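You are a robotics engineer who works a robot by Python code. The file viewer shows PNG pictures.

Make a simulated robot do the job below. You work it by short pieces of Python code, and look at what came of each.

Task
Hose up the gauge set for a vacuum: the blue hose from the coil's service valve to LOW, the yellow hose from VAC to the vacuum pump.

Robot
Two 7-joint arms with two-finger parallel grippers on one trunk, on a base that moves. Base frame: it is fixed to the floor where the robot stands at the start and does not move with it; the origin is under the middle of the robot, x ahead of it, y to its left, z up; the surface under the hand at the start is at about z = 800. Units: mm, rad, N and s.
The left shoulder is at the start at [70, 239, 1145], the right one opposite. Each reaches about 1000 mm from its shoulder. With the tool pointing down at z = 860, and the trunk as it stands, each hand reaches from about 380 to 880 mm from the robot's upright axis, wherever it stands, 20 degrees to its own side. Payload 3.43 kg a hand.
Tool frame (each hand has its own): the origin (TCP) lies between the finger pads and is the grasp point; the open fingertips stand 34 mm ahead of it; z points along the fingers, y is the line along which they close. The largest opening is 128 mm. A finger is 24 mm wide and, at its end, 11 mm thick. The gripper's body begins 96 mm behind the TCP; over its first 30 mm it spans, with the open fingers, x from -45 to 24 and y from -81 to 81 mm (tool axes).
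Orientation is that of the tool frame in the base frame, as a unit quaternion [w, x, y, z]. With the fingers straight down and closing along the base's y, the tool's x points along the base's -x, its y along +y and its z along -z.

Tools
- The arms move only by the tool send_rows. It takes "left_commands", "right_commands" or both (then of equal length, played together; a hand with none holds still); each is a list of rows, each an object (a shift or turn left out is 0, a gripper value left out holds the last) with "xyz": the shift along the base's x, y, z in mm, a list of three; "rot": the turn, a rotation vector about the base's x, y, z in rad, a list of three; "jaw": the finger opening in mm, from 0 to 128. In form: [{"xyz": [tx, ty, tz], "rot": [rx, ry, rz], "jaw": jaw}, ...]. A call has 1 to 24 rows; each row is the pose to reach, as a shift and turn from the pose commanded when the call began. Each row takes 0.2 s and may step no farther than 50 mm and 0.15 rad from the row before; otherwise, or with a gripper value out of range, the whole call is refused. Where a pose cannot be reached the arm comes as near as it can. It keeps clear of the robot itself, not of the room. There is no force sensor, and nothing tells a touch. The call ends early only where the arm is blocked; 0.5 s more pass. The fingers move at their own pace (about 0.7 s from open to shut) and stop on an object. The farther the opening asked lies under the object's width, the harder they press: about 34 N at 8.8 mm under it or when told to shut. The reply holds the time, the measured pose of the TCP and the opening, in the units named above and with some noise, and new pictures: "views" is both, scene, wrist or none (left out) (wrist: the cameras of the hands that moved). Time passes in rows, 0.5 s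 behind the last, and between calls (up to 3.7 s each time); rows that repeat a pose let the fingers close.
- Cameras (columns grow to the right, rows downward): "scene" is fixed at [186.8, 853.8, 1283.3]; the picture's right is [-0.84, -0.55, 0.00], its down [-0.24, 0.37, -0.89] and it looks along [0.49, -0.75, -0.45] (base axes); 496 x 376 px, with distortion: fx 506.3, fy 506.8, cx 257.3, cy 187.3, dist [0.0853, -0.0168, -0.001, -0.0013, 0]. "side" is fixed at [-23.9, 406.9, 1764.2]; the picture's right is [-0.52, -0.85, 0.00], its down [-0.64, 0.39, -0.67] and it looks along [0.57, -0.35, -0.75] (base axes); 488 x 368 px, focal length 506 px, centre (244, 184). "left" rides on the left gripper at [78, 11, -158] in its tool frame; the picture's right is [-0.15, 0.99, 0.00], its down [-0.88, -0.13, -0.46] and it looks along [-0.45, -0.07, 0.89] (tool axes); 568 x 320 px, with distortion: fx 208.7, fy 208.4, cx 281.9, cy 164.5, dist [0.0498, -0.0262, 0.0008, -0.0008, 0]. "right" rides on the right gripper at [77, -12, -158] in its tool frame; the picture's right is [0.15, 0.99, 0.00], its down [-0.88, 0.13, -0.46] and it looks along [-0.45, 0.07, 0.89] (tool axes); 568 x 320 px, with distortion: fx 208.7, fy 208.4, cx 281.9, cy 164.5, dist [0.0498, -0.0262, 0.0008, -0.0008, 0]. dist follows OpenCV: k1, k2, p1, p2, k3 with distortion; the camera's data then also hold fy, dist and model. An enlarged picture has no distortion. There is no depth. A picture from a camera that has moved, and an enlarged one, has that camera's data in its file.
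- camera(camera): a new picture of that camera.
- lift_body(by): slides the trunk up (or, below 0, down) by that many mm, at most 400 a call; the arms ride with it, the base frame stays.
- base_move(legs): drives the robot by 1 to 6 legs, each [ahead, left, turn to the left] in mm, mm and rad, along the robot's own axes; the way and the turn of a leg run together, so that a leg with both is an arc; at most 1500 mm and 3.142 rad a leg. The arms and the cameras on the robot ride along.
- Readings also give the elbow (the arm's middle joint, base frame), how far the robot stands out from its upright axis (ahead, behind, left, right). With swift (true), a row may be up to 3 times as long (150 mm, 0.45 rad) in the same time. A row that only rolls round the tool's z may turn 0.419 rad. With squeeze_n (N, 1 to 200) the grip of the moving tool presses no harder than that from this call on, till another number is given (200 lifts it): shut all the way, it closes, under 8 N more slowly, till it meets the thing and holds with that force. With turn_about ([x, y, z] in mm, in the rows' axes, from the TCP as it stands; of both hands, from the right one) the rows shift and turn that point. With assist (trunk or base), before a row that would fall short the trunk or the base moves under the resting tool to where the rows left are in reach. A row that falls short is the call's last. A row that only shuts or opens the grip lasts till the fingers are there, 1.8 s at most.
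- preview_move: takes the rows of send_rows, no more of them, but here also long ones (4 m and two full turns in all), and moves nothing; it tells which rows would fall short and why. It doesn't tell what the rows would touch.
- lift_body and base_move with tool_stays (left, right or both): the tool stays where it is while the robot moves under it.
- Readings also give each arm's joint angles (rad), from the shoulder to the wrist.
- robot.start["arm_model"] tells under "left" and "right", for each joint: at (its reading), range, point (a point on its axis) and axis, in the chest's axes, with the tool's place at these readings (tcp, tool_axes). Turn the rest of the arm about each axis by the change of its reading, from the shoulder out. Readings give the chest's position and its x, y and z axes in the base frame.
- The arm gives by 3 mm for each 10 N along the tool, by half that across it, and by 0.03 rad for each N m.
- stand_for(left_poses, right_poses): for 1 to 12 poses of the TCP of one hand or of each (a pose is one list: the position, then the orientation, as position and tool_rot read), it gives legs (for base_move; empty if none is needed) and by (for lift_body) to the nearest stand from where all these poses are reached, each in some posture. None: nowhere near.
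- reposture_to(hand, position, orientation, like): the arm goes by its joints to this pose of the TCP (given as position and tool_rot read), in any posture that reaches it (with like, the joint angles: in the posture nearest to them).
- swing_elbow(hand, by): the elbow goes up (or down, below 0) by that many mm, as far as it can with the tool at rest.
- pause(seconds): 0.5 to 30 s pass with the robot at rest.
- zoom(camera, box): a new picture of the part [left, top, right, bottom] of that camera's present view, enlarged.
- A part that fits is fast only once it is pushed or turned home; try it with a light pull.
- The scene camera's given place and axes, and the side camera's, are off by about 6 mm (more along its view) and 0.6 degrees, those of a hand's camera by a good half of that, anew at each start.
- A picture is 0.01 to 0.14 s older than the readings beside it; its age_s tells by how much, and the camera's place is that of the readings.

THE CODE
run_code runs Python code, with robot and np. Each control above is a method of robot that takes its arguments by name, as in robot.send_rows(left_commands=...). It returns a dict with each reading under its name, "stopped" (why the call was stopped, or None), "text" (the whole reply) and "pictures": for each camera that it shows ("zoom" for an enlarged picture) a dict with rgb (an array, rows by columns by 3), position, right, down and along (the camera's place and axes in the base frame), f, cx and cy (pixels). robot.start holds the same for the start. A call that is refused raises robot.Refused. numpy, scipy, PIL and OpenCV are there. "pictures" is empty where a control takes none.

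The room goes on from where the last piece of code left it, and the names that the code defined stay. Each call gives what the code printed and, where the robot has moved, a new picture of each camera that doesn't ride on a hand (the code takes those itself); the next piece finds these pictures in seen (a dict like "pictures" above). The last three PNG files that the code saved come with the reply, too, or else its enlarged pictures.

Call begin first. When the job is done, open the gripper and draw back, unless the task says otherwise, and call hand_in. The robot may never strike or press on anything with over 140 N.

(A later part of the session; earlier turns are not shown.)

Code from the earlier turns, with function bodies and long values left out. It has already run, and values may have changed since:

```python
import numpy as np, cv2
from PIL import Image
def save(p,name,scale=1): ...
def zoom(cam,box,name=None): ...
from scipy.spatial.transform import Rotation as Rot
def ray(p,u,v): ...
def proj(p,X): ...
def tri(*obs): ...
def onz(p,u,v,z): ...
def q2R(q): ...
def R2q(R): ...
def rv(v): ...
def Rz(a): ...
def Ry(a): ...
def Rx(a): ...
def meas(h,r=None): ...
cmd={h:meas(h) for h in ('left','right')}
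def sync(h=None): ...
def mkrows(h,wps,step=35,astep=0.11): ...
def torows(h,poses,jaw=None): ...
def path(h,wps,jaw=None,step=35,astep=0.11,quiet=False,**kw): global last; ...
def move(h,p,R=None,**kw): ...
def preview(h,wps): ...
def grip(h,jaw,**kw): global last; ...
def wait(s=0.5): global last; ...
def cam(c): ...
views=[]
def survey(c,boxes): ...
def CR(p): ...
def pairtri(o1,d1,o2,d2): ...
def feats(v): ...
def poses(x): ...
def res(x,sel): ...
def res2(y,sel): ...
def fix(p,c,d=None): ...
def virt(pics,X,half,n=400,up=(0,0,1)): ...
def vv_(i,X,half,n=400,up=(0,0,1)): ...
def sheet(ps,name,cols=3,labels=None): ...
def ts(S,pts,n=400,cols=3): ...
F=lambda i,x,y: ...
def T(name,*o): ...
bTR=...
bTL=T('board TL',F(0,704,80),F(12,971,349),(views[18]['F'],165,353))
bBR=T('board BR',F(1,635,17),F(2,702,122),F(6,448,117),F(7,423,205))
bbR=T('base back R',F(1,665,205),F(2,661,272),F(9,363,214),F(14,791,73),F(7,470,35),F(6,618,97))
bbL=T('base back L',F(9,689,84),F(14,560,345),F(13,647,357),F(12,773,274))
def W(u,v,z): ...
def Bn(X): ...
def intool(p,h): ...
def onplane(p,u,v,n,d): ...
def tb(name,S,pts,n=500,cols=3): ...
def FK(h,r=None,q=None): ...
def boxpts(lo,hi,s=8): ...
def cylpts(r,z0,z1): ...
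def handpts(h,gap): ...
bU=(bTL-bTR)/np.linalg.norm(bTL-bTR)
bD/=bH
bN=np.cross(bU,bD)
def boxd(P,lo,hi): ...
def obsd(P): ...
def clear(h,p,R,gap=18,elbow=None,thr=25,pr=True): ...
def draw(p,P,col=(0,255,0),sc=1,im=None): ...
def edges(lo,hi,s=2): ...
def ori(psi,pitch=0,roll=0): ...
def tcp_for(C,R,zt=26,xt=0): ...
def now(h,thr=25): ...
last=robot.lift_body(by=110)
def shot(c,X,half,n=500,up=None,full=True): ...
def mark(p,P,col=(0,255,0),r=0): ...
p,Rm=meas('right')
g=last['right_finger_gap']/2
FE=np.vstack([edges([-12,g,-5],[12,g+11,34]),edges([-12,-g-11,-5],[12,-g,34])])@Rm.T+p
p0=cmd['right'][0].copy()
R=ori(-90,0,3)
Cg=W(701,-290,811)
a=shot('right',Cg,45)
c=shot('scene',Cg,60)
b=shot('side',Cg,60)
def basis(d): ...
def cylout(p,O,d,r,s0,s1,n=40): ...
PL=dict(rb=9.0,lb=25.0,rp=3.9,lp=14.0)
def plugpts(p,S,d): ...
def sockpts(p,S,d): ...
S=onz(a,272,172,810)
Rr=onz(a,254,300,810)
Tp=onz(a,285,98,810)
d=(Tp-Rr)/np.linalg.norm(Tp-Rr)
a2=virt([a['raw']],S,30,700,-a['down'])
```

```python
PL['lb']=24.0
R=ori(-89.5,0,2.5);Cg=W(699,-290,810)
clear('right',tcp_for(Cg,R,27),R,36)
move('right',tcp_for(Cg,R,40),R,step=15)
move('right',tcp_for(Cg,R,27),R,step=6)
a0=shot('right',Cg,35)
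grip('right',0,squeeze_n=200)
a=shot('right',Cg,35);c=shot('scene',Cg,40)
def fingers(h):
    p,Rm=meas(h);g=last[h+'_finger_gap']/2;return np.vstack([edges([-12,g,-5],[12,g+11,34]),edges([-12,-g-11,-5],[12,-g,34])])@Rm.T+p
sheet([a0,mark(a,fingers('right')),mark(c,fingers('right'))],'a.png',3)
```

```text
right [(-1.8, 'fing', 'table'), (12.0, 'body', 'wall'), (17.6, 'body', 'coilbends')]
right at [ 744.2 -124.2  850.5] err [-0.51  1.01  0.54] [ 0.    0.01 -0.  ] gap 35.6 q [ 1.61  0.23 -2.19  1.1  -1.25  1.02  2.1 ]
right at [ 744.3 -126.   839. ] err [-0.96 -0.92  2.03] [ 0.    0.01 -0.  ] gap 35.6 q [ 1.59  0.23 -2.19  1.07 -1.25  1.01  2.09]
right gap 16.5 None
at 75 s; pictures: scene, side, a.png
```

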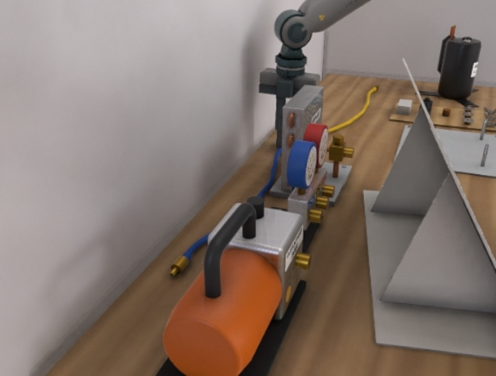

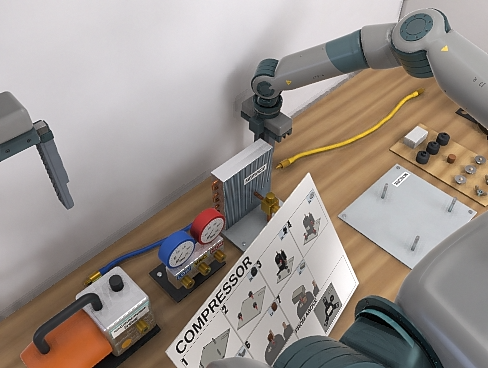

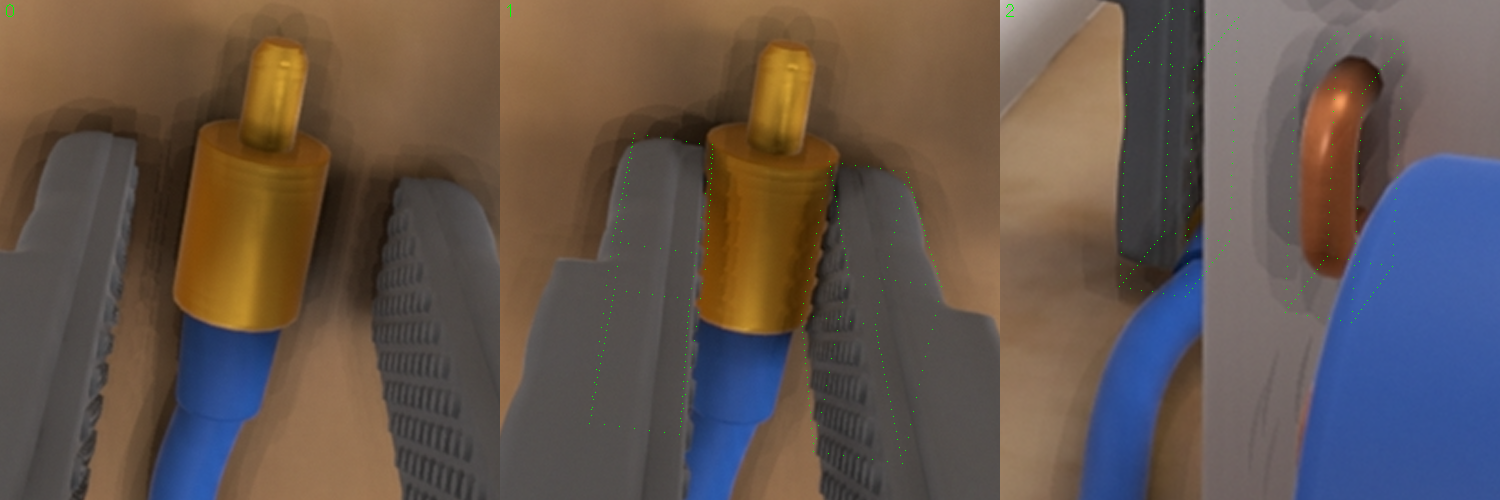

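```python
print(last['right_position'],cmd['right'][0])
sc=fix(cam('scene'),'scene');print(Bn(onz(sc,174,272,811)),Bn(onz(sc,185,259,811)))
path('left',[(W(540,330,1260),ori(250)),(W(560,300,1230),ori(320)),(W(600,260,1170),ori(390)),(W(660,230,1100),ori(450,0,-4))],jaw=36,astep=0.13)
now('left');wait()
Cg=W(712,222,811)
a=shot('left',Cg,60);sheet([a],'a.png',1);save(a['F'],'b.png',2)
```

```text
[744.5, -126.3, 839.1] [ 745.26 -125.08  836.97]
[707.86 239.06 811.  ] [707.81 203.51 811.  ]
left at [ 591.1  373.3 1100.8] err [0.01 0.31 0.8 ] [-0.   -0.   -0.01] gap 35.6 q [ 2.15  0.96 -2.14  1.83 -1.34  1.37  2.56]
left bench [ 660.09  230.3  1100.8 ] elbow [ 425.81  488.11 1382.2 ] upper (189, 'board')
left [(52.6, 'body', 'wall')]
at 85 s; pictures: scene, side, a.png, b.png
```

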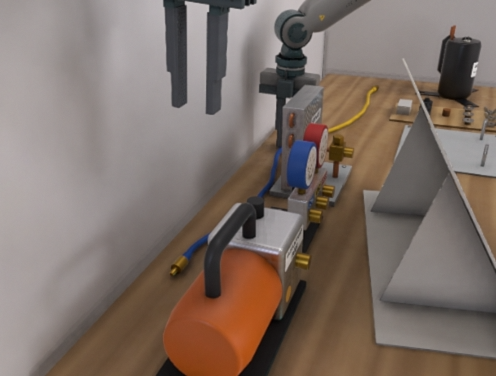

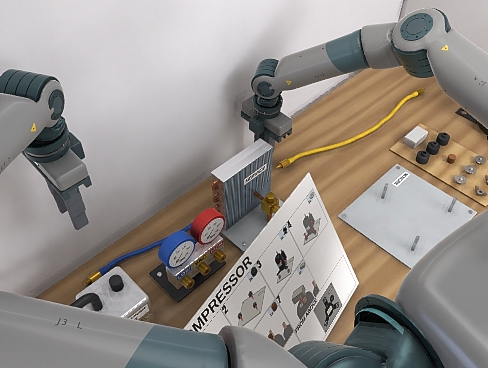

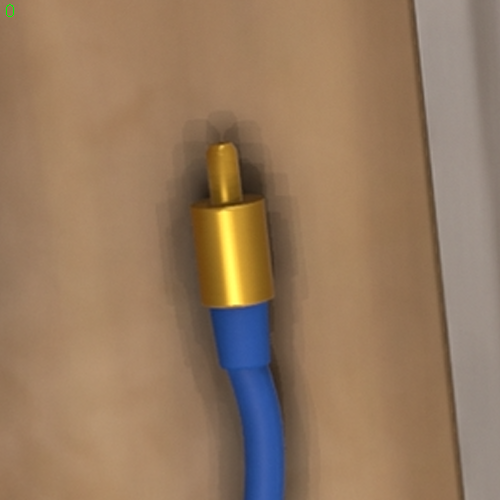

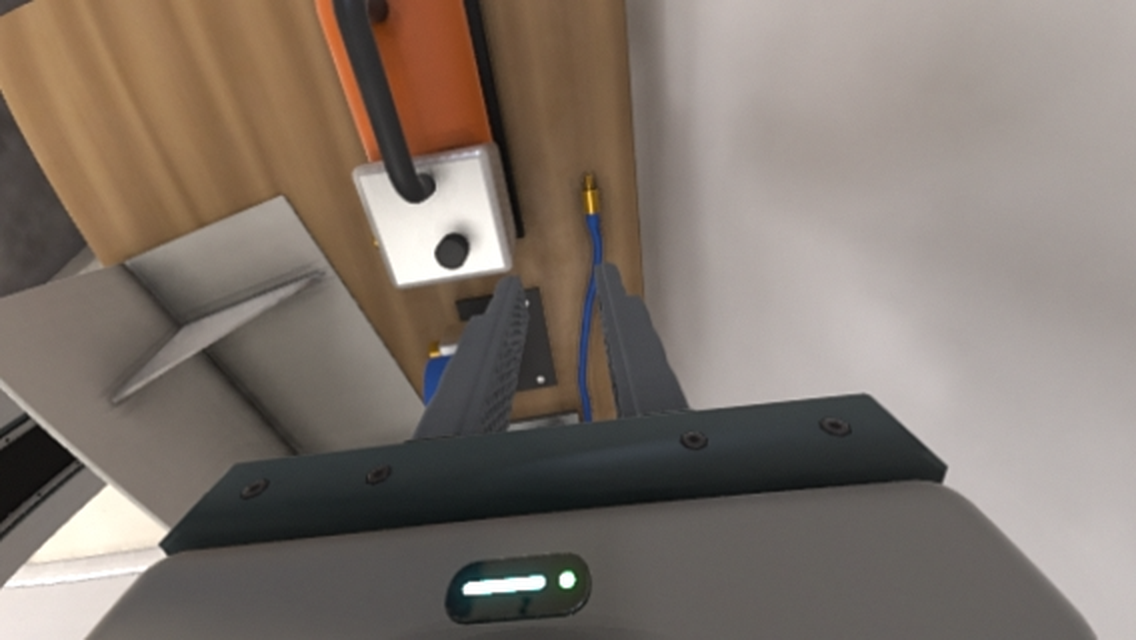

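```python
a_hi=a
S=onz(a,227,201,810);Rr=onz(a,238,303,810);Tp=onz(a,221,143,810)
print(Bn(S),Bn(Rr),Bn(Tp));d=(Tp-Rr)/np.linalg.norm(Tp-Rr);psi=np.degrees(np.arctan2(Bn(d)[1],Bn(d)[0]));print(psi)
Cg=S-14.5*d;R=ori(psi,0,-4.5)
clear('left',tcp_for(Cg,R,27),R,36)
move('left',tcp_for(Cg,R,170),R)
move('left',tcp_for(Cg,R,72),R,step=25);now('left');wait()
a=shot('left',Cg,40);c=shot('scene',Cg,60);b=shot('side',Cg,60)
sheet([mark(a,plugpts(a,S,d)),mark(c,np.vstack([plugpts(c,S,d),fingers('left')])),mark(b,np.vstack([plugpts(b,S,d),fingers('left')]))],'a.png',3)
```

```text
[708.13 234.27 810.  ] [707.78 209.18 810.  ] [708.39 248.3  810.  ]
89.10693902651985
left [(-2.8, 'fing', 'table'), (5.2, 'body', 'pump'), (7.6, 'body', 'wall')]
left at [626.4 370.8 981.1] err [-0.63 -0.22  1.62] [-0.01 -0.   -0.  ] gap 35.6 q [ 1.93  0.9  -2.19  1.74 -1.46  1.16  2.55]
left at [633.1 372.3 881.8] err [-1.44 -0.34  0.02] [-0.01 -0.   -0.  ] gap 35.6 q [ 1.72  0.87 -2.15  1.66 -1.59  1.05  2.57]
left bench [700.78 219.85 881.8 ] elbow [ 479.78  452.1  1274.2 ] upper (135, 'board')
left [(12.6, 'body', 'wall')]
at 89 s; pictures: scene, side, a.png
```

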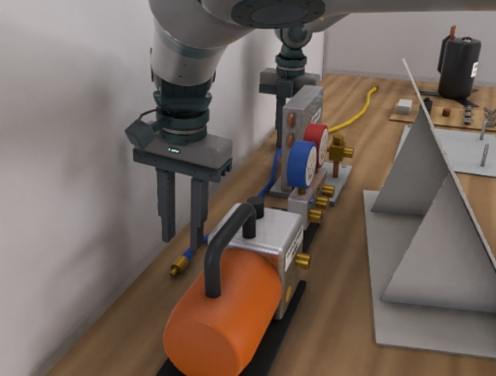

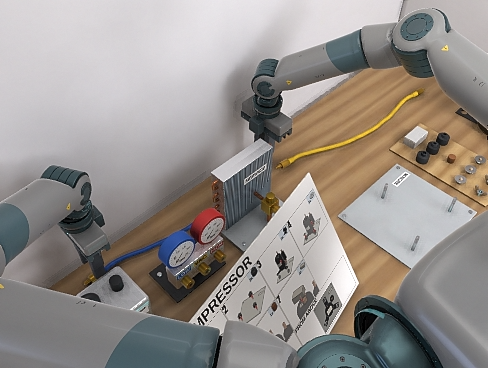

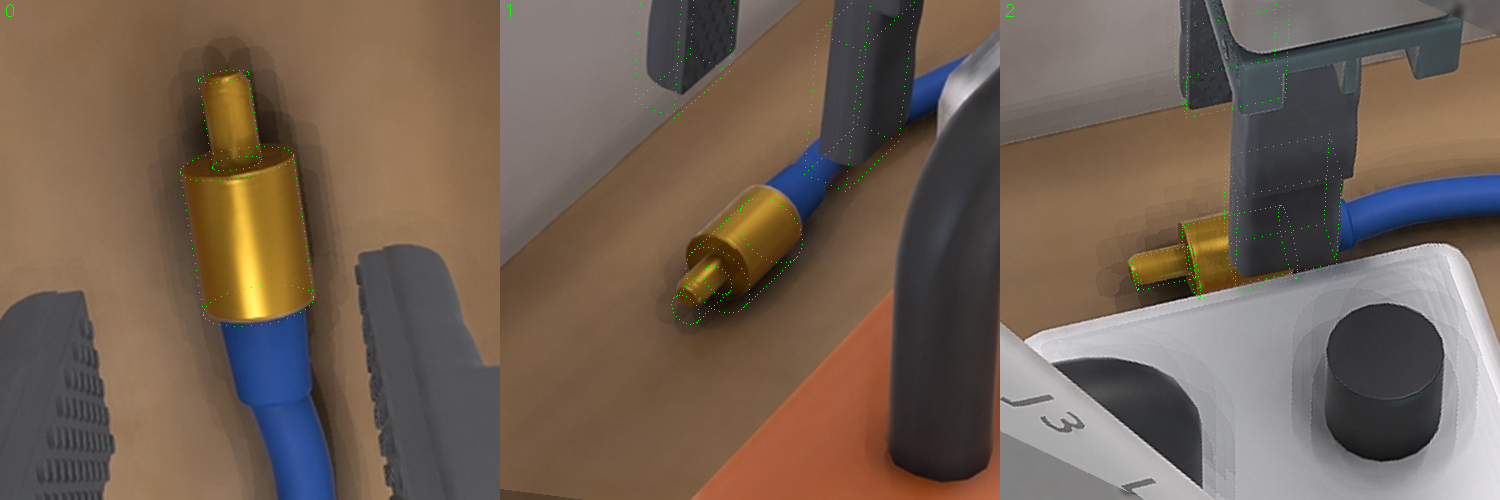

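```python
Cg=S-14.5*d+W(0.3,0,0);R=ori(psi,0,-3.8)
move('left',tcp_for(Cg,R,42),R,step=12)
c=shot('scene',W(690,220,880),130)
move('left',tcp_for(Cg,R,27),R,step=5);now('left')
grip('left',0,squeeze_n=200)
a=shot('left',Cg,35);c2=shot('scene',Cg,35)
sheet([c,mark(a,fingers('left')),mark(c2,fingers('left'))],'a.png',3)
```

```text
left at [636.9 372.  853.5] err [-0.74 -1.31  1.59] [-0.01 -0.   -0.  ] gap 35.6 q [ 1.66  0.85 -2.15  1.61 -1.59  1.01  2.55]
left at [638.9 372.7 837.4] err [ 0.29 -0.82  0.46] [-0.01 -0.   -0.  ] gap 35.6 q [ 1.63  0.84 -2.15  1.59 -1.6   0.99  2.55]
left bench [706.52 218.93 837.4 ] elbow [ 490.09  439.45 1247.7 ] upper (120, 'board')
left [(-2.1, 'fing', 'table'), (5.8, 'body', 'wall'), (7.3, 'body', 'pump'), (24.4, 'wrist', 'wall'), (24.7, 'fore', 'wall')]
left gap 16.3 None
at 91 s; pictures: scene, side, a.png
```

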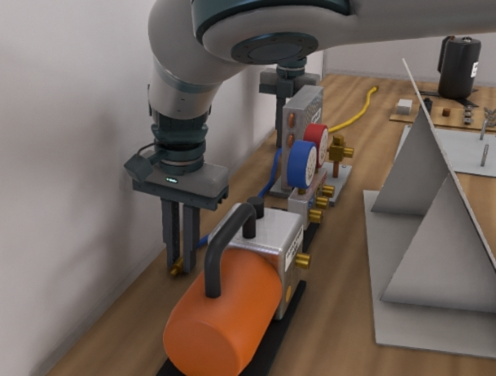

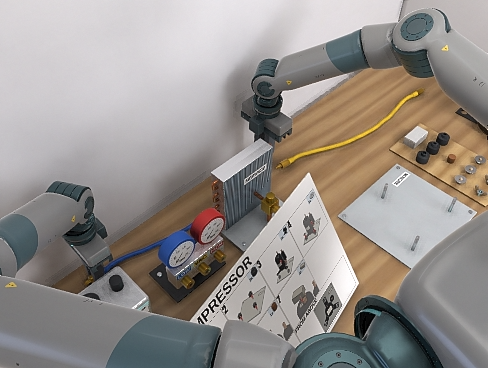

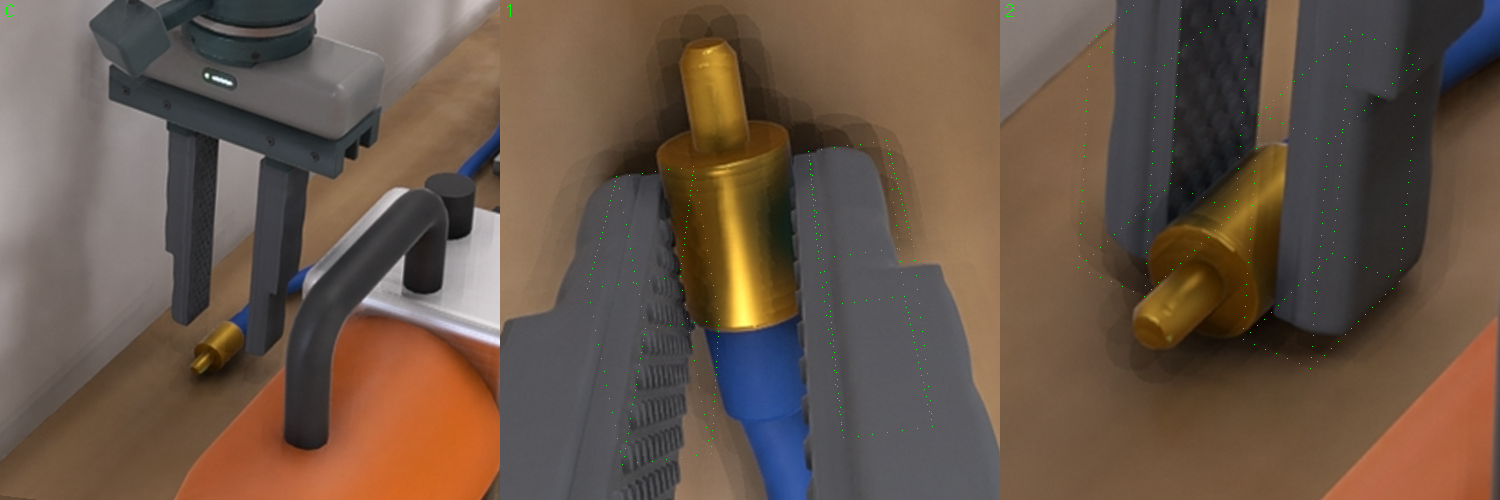

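```python
def path2(wL,wR,step=30,astep=0.1,check=True,thr=4,**kw):
    global last
    cur={h:cmd[h] for h in cmd};P={'left':[],'right':[]}
    for (pl,Rl),(pr,Rr_) in zip(wL,wR):
        tg={'left':(np.array(pl,float),Rl),'right':(np.array(pr,float),Rr_)};n=1;w={}
        for h in tg:
            w[h]=Rot.from_matrix(tg[h][1]@cur[h][1].T).as_rotvec()
            n=max(n,int(np.ceil(max(np.linalg.norm(tg[h][0]-cur[h][0])/step,np.linalg.norm(w[h])/astep))))
        for h in tg:
            for i in range(1,n+1): P[h].append((cur[h][0]+(tg[h][0]-cur[h][0])*i/n,rv(w[h]*i/n)@cur[h][1]))
        cur=tg
    if check:
        for h in P:
            m=min(min(x for x in clear(h,p,R,last[h+'_finger_gap'],pr=False) if x[2]!='table') for p,R in P[h]);print(h,'min clearance',m)
            if m[0]<thr: print('NOT MOVED');return False
    while P['left']:
        ch={h:P[h][:22] for h in P};P={h:P[h][22:] for h in P}
        last=robot.send_rows(left_commands=torows('left',ch['left']),right_commands=torows('right',ch['right']),views='none',**kw)
        bad=bool(last['stopped'])
        for h in ch:
            cmd[h]=ch[h][-1];p,R=meas(h);e=p-cmd[h][0];ea=Rot.from_matrix(R@cmd[h][1].T).as_rotvec()
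            if np.linalg.norm(e)>8 or np.linalg.norm(ea)>0.06: bad=True
            if not P['left'] or bad: print(h,Bn(p),'err',e,ea*1000,'gap',last[h+'_finger_gap'],np.array(last[h+'_joint angles']))
        if bad: print('!!',last['text']);sync();return False
    return True
def PP(u,v,z,psi,pitch=0,roll=0):
    R=ori(psi,pitch,roll);return (tcp_for(W(u,v,z),R,28),R)
path2([PP(706,215,860,89,0,-4),PP(690,205,1000,89,0,-2),PP(670,200,1110,89,0,0)],[PP(698,-287,860,-89.5,0,2.5),PP(690,-283,1000,-90,0,2),PP(670,-280,1110,-90,0,0)],step=25)
wait(1)
a=shot('left',cmd['left'][0]+28*cmd['left'][1][:,2],35);b=shot('right',cmd['right'][0]+28*cmd['right'][1][:,2],35);sheet([a,b],'a.png',2)
```

```text
left min clearance (6.6, 'body', 'wall')
right min clearance (12.4, 'body', 'wall')
left [ 669.6  200.9 1138.9] err [-0.6   0.78  0.9 ] [ 0.3  -2.81 -7.56] gap 16.3 [ 2.12  0.88 -2.03  1.71 -1.24  1.5   2.52]
right [ 669.82 -279.03 1139.  ] err [-0.4   0.91  1.  ] [0.28 9.99 6.21] gap 16.5 [ 2.01  0.3  -2.04  1.23 -1.06  1.43  2.13]
at 96 s; pictures: scene, side, a.png
```

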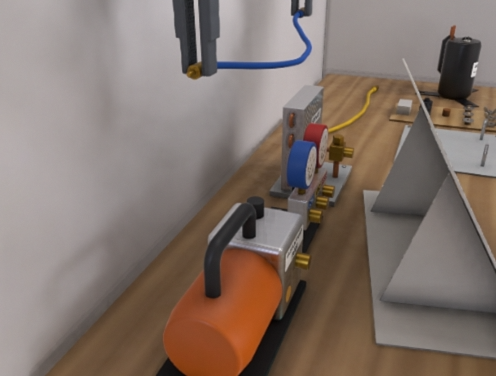

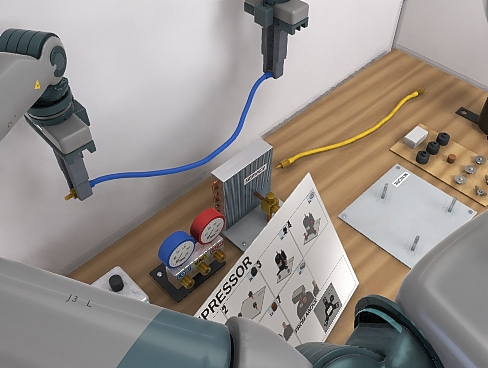

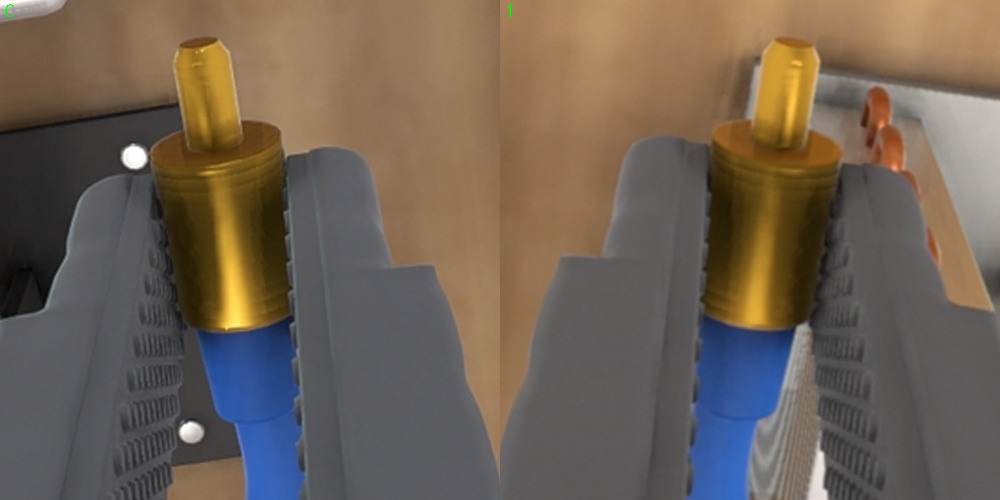

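```python
stops=[]
def plugC(h): 
    p,R=meas(h);return p+R@np.array([15,0,28])
def rec(hs=('left','right'),cs=('scene','side'),half=28,n=400):
    st=dict(read={k:v for k,v in last.items() if k!='pictures'},cmd=dict(cmd),pics={})
    for h in hs:
        for c in (h,)+tuple(cs):
            try: st['pics'][h,c]=shot(c,plugC(h),half,n)
            except Exception as ex: print('no',h,c,ex)
    stops.append(st);return st
st=rec();sheet(list(st['pics'].values()),'a.png',3)
path2([PP(510,200,1110,89,0,0)],[PP(510,-280,1110,-90,0,0)],step=25);wait(1)
st=rec();sheet(list(st['pics'].values()),'b.png',3)
now('left');now('right');
```

```text
left min clearance (57.4, 'body', 'wall')
right min clearance (57.9, 'body', 'wall')
left [ 509.98  199.99 1138.7 ] err [-0.02 -0.01  0.7 ] [ 0.3  -2.81 -7.56] gap 16.3 [ 2.24  1.05 -2.01  2.23 -1.23  1.5   2.88]
right [ 508.33 -280.02 1140.3 ] err [-1.63 -0.39  2.3 ] [-0.96  8.43  6.21] gap 16.5 [ 2.19  0.56 -2.08  1.88 -1.1   1.29  2.46]
left bench [ 509.78  200.04 1138.7 ] elbow [ 393.32  519.35 1390.4 ] upper (199, 'board')
left [(117.1, 'fing', 'board')]
right bench [ 508.18 -279.78 1140.4 ] elbow [ 277.49 -517.04 1453.8 ] upper (364, 'studs')
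right [(138.5, 'fing', 'board')]
at 99 s; pictures: scene, side, a.png, b.png
```

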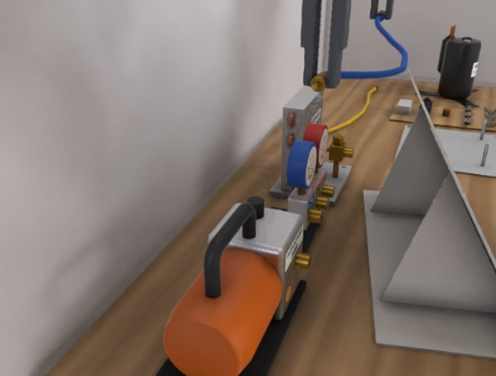

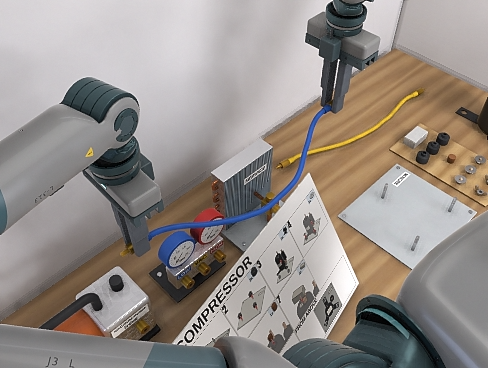

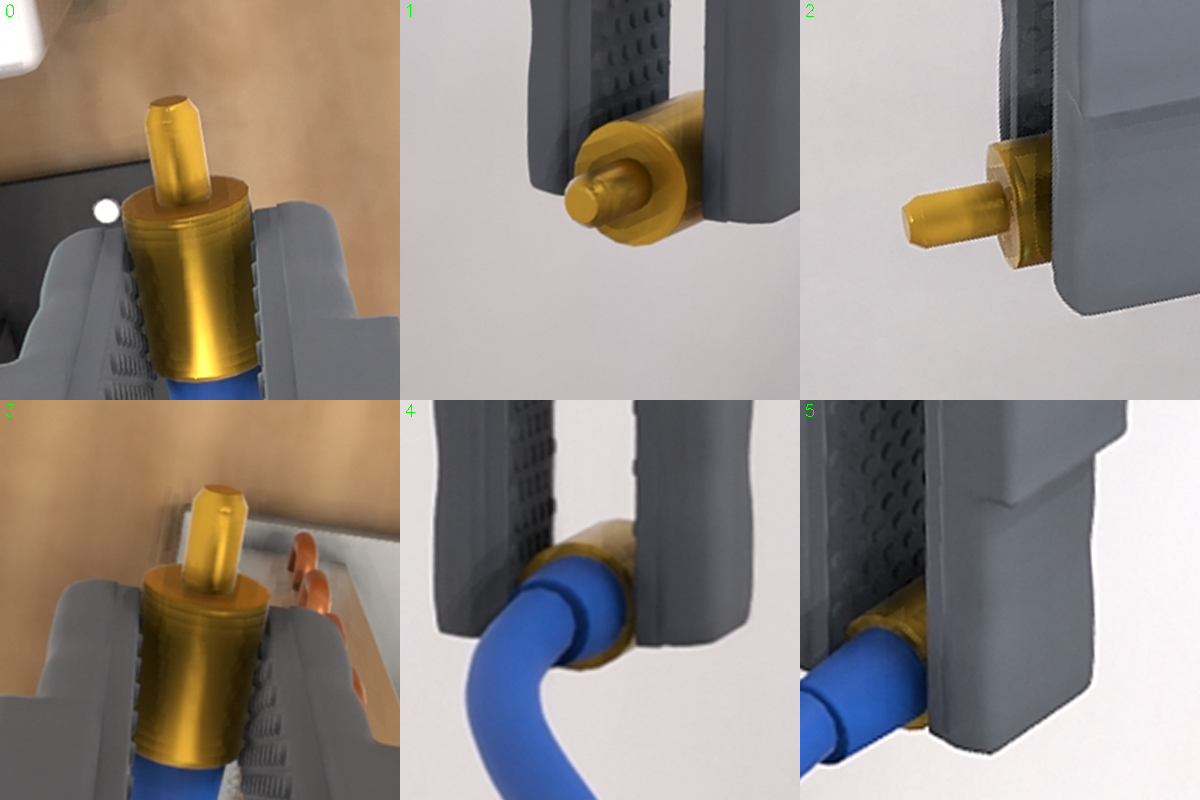

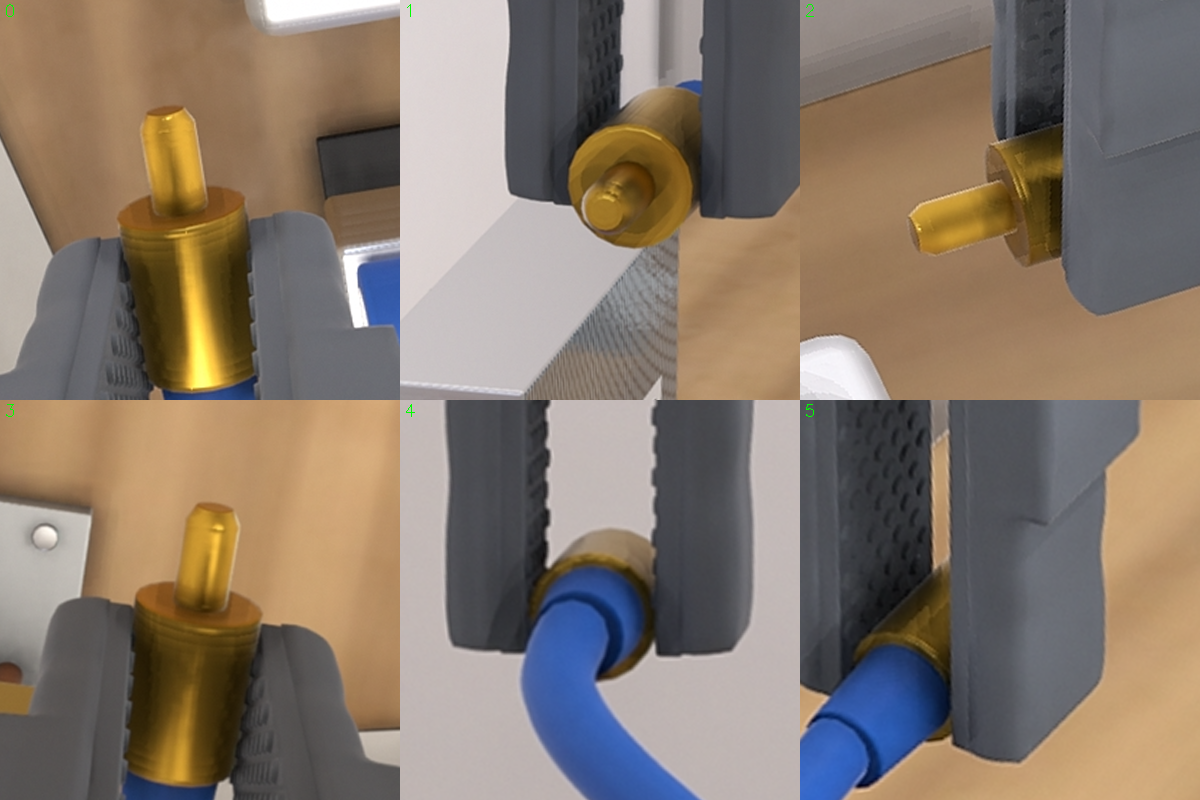

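```python
path2([PP(515,200,1060,87),PP(505,200,1000,80)],[PP(515,-280,1060,-90),PP(505,-280,1000,-85)],step=20);wait(0.5)
st=rec();sheet(list(st['pics'].values()),'a.png',3)
now('left');now('right');
```

```text
left min clearance (46.8, 'fing', 'gauges')
right min clearance (88.0, 'fing', 'coilbends')
left [ 503.55  199.73 1029.9 ] err [-1.35 -0.59  1.9 ] [-2.75 -2.9  -7.8 ] gap 16.3 [ 2.04  1.06 -2.09  2.31 -1.48  1.34  2.8 ]
right [ 504.37 -279.82 1029.7 ] err [-0.65  0.04  1.7 ] [ 1.02 11.62  0.55] gap 16.5 [ 2.02  0.55 -2.15  1.95 -1.3   1.14  2.48]
left bench [ 504.51  200.33 1028.  ] elbow [ 411.32  520.82 1339.9 ] upper (183, 'board')
left [(47.1, 'fing', 'gauges')]
right bench [ 504.64 -279.98 1029.2 ] elbow [ 310.7  -522.58 1400.  ] upper (363, 'comp')
right [(88.8, 'fing', 'coilbends')]
at 102 s; pictures: scene, side, a.png
```

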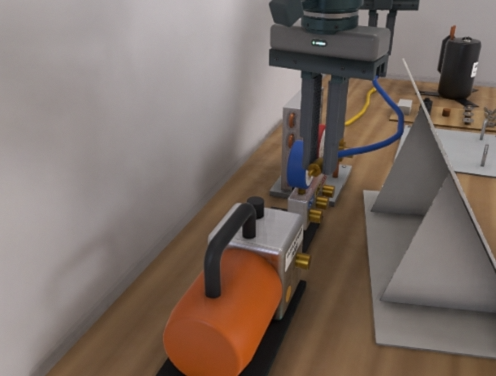

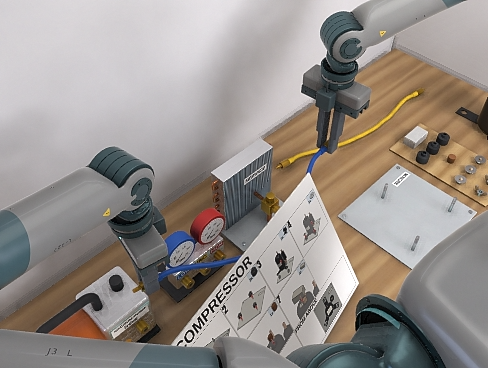

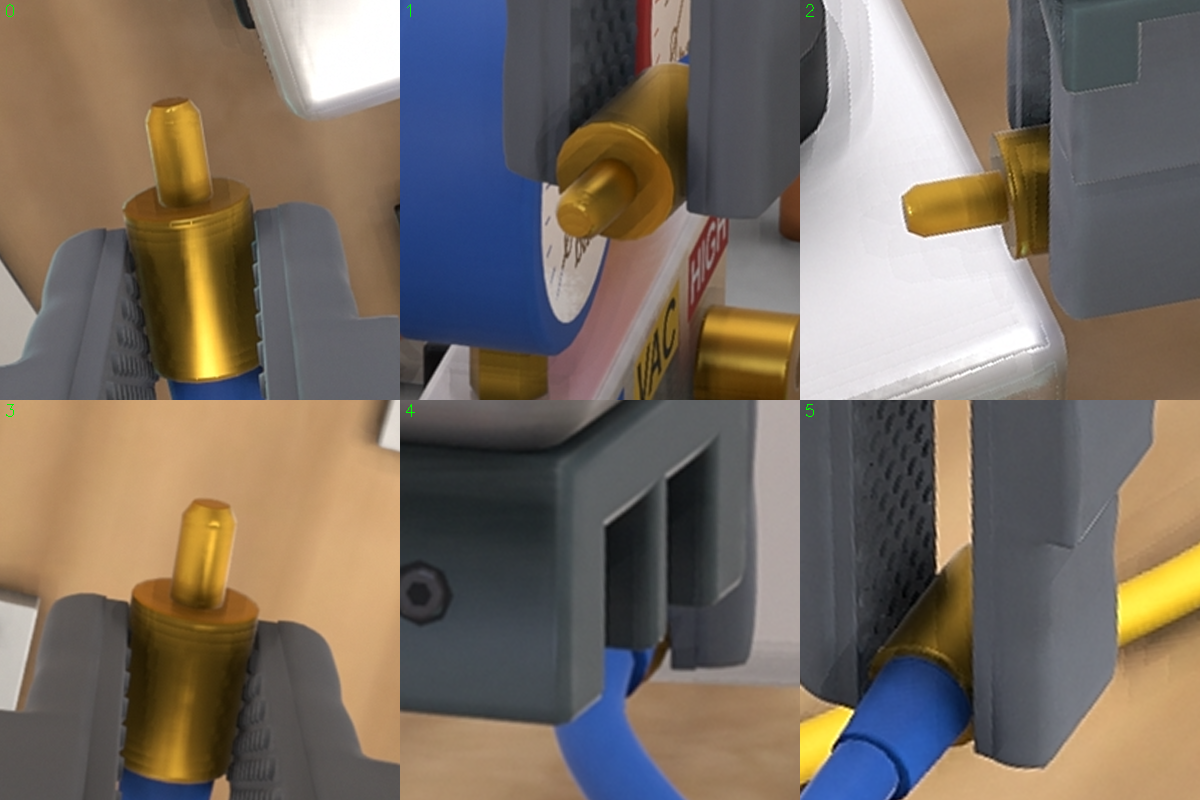

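```python
path2([PP(515,195,1000,70),PP(525,190,1000,60)],[PP(495,-250,960,-50,0,12),PP(490,-210,915,-15,0,30)],step=20,astep=0.08);wait(0.5)
st=rec();sheet(list(st['pics'].values()),'a.png',3)
now('left');now('right');save(st['pics']['right','right']['F'],'b.png',2)
```

```text
left min clearance (30.1, 'fing', 'gauges')
right min clearance (38.3, 'fing', 'valve')
left [ 524.44  188.43 1029.2 ] err [-0.19 -1.66  1.2 ] [-7.2  -0.36 -4.99] gap 16.3 [ 2.02  1.02 -2.09  2.25 -1.47  1.32  2.42]
right [ 485.38 -222.66  939.2 ] err [-1.17  0.62 -0.05] [-1.53  5.48 -1.6 ] gap 16.5 [ 1.72  0.75 -2.09  2.06 -1.47  0.66  1.2 ]
left bench [ 524.44  188.43 1029.2 ] elbow [ 425.    506.77 1347.4 ] upper (181, 'board')
left [(28.4, 'fing', 'gauges')]
right bench [ 485.38 -222.66  939.1 ] elbow [ 275.98 -590.5  1285.9 ] upper (232, 'comp')
right [(38.4, 'fing', 'valve')]
at 107 s; pictures: scene, side, a.png, b.png
```

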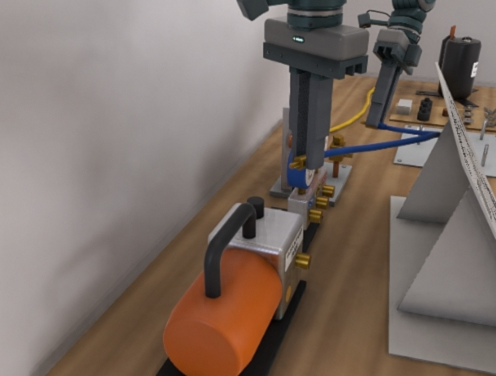

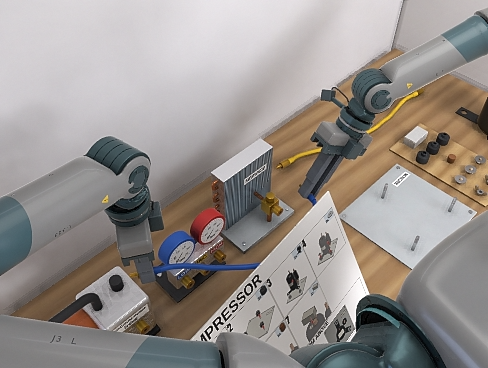

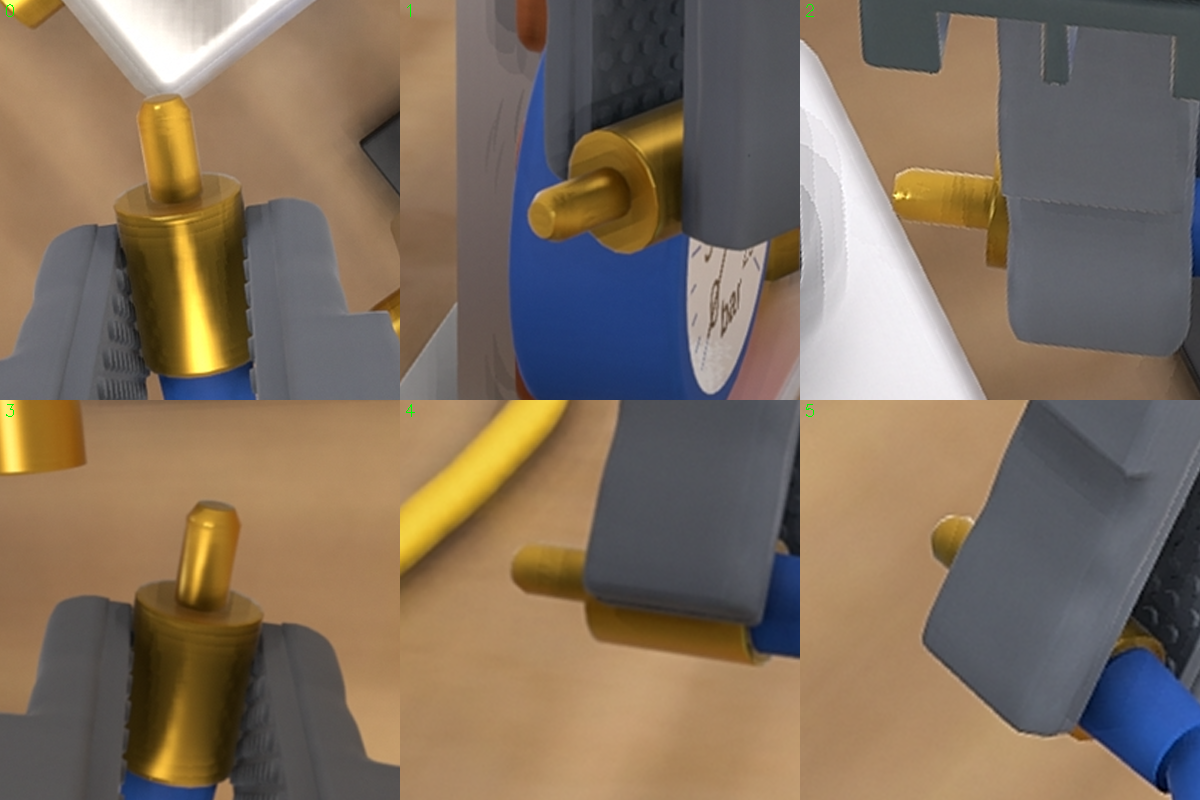

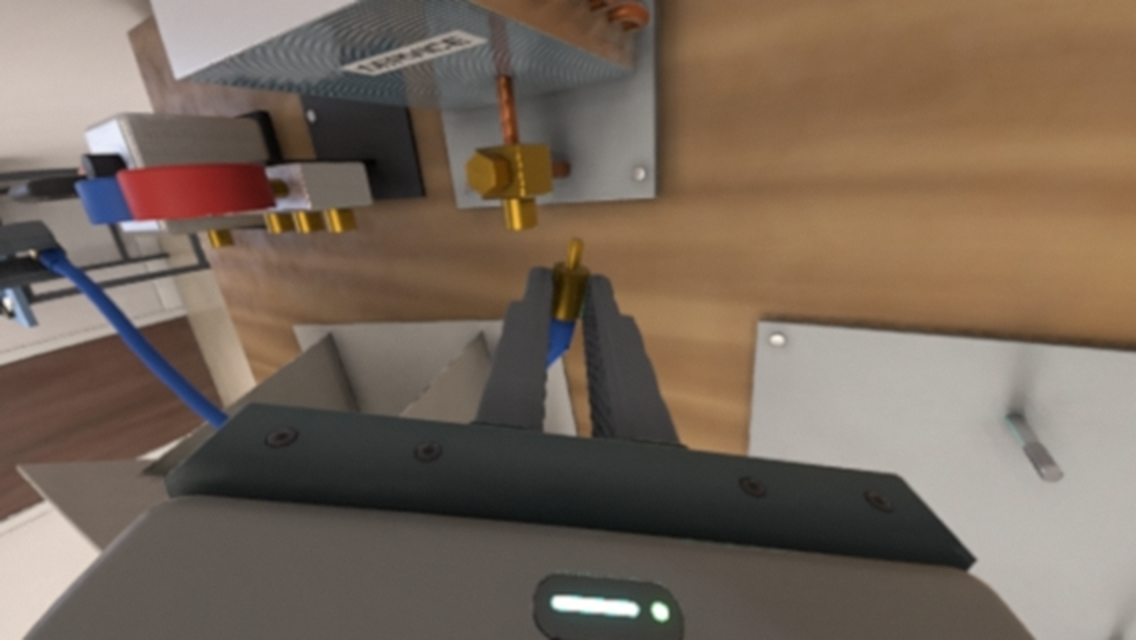

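```python
sc=shot('scene',W(400,0,920),220,750);sd=shot('side',W(380,0,950),300,750)
sheet([sc,sd],'a.png',2)
lw=fix(cam('left'),'left');save(lw,'b.png',2)
```

```text
at 107 s; pictures: a.png, b.png
```

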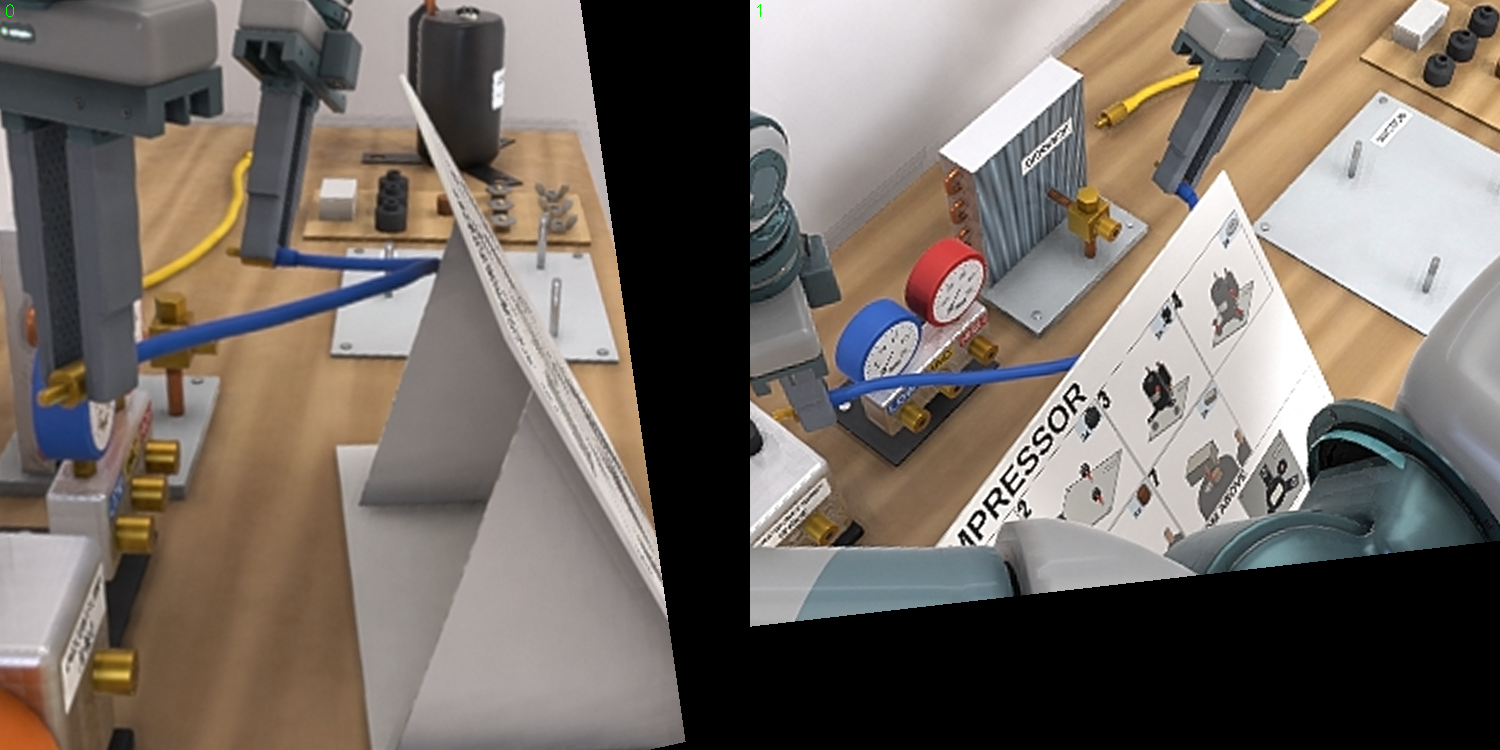

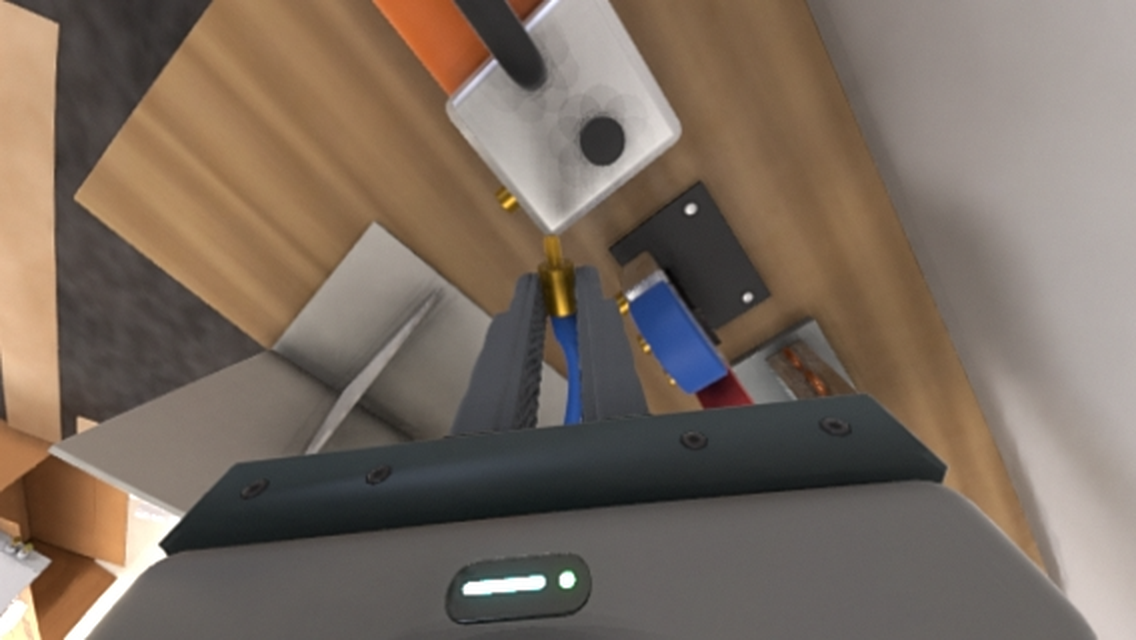

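```python
X,e=tri((sc,402,74),(sd,1224-750,170));print('TR now',Bn(X),e,'was',Bn(bTR))
print('back R now',Bn(onz(sc,336,447,805)),'was',Bn(bbR),Bn(onz(views[17]['F'],363,191,805)))
print('back L now',Bn(onz(lw,374/2,221/2,805)),'was',Bn(bbL))
print('front L now',Bn(onz(lw,271/2,349/2,805)),'table corner',Bn(onz(lw,75/2,198/2,801)))
print('TL',Bn(onz(lw,48/2,449/2,1066)),Bn(bTL))
print('rib foot R',Bn(onz(sc,360,503,807)),'rib L',Bn(onz(lw,441/2,288/2,807)))
print('rib top R',Bn(onplane(sc,462,228,W(0,1,0),-100)))
print('hose apex',Bn(onplane(sc,438,266,W(0,1,0),-100)))
bTR_now=X
```

```text
TR now [ 388.76 -134.39 1066.99] [1.17 1.17] was [ 445.43 -142.25 1067.03]
back R now [ 431.77 -128.56  805.  ] was [ 484.86 -133.89  804.91] [ 484.98 -130.75  805.  ]
back L now [381.92 287.98 805.  ] was [399.39 274.17 808.5 ]
front L now [192.18 265.61 805.  ] table corner [187.31 466.61 801.  ]
TL [ 338.67  284.67 1066.  ] [ 358.42  268.25 1065.79]
rib foot R [411.15 -46.63 807.  ] rib L [382.66 204.53 807.  ]
rib top R [ 348.46 -100.    976.92]
hose apex [ 363.14 -100.    951.2 ]
at 107 s; pictures: none, as the robot has not moved
```

```python
bTR0,bTL0,bBR0=bTR.copy(),bTL.copy(),bBR.copy()
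bU0,bD0,bN0=bU.copy(),bD.copy(),bN.copy()
def setboard(TR,TL):
    global bTR,bU,bD,bN
    a=np.arctan2(*(TL-TR)[[1,0]])-np.arctan2(*(bTL0-bTR0)[[1,0]]);Ra=rv([0,0,a])
    bTR=np.array([TR[0],TR[1],bTR0[2]]);bU,bD,bN=Ra@bU0,Ra@bD0,Ra@bN0
    out=[]
    for name,off in (('back',W(442,70,805)),('centre',W(349,51,805)),('front',W(256,31,805))):
        dd=Bn(bTR+Ra@(off-bTR0)-off);out.append((name,dd[:2].round(1),round(float(np.linalg.norm(dd)),1)))
    print('board turn',round(np.degrees(a),1),out)
setboard(bTR_now,W(338.7,284.7,1066))
path2([PP(515,195,1000,70),PP(505,200,1000,80)],[PP(495,-250,960,-50,0,12),PP(505,-280,1000,-85)],step=20,astep=0.08);wait(1)
s1=cam('scene');d1=cam('side')
old=stops[2]['pics']
im=np.vstack([np.hstack([old['left','scene']['F']['rgb'][:368,:488],s1['rgb'][:368,:488]]),np.hstack([old['left','side']['F']['rgb'],d1['rgb']])])
Image.fromarray(cv2.resize(im,None,fx=1.5,fy=1.5,interpolation=cv2.INTER_CUBIC)).save('a.png')
```

```text
board turn -5.2 [('back', array([-37.6,   7.3]), 38.3), ('centre', array([-38.9,  15.7]), 42.0), ('front', array([-40.3,  24.2]), 47.0)]
left min clearance (30.9, 'fing', 'gauges')
right min clearance (42.3, 'fing', 'valve')
left [ 503.71  201.75 1029.7 ] err [-1.65  1.41  1.7 ] [ 0.    0.   -4.98] gap 16.3 [ 2.04  1.06 -2.1   2.31 -1.48  1.34  2.8 ]
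right [ 504.6  -278.84 1028.  ] err [-0.65  1.04  0.  ] [ 2.64 10.44  3.35] gap 16.5 [ 2.03  0.55 -2.16  1.96 -1.3   1.13  2.48]
at 112 s; pictures: scene, side, a.png
```

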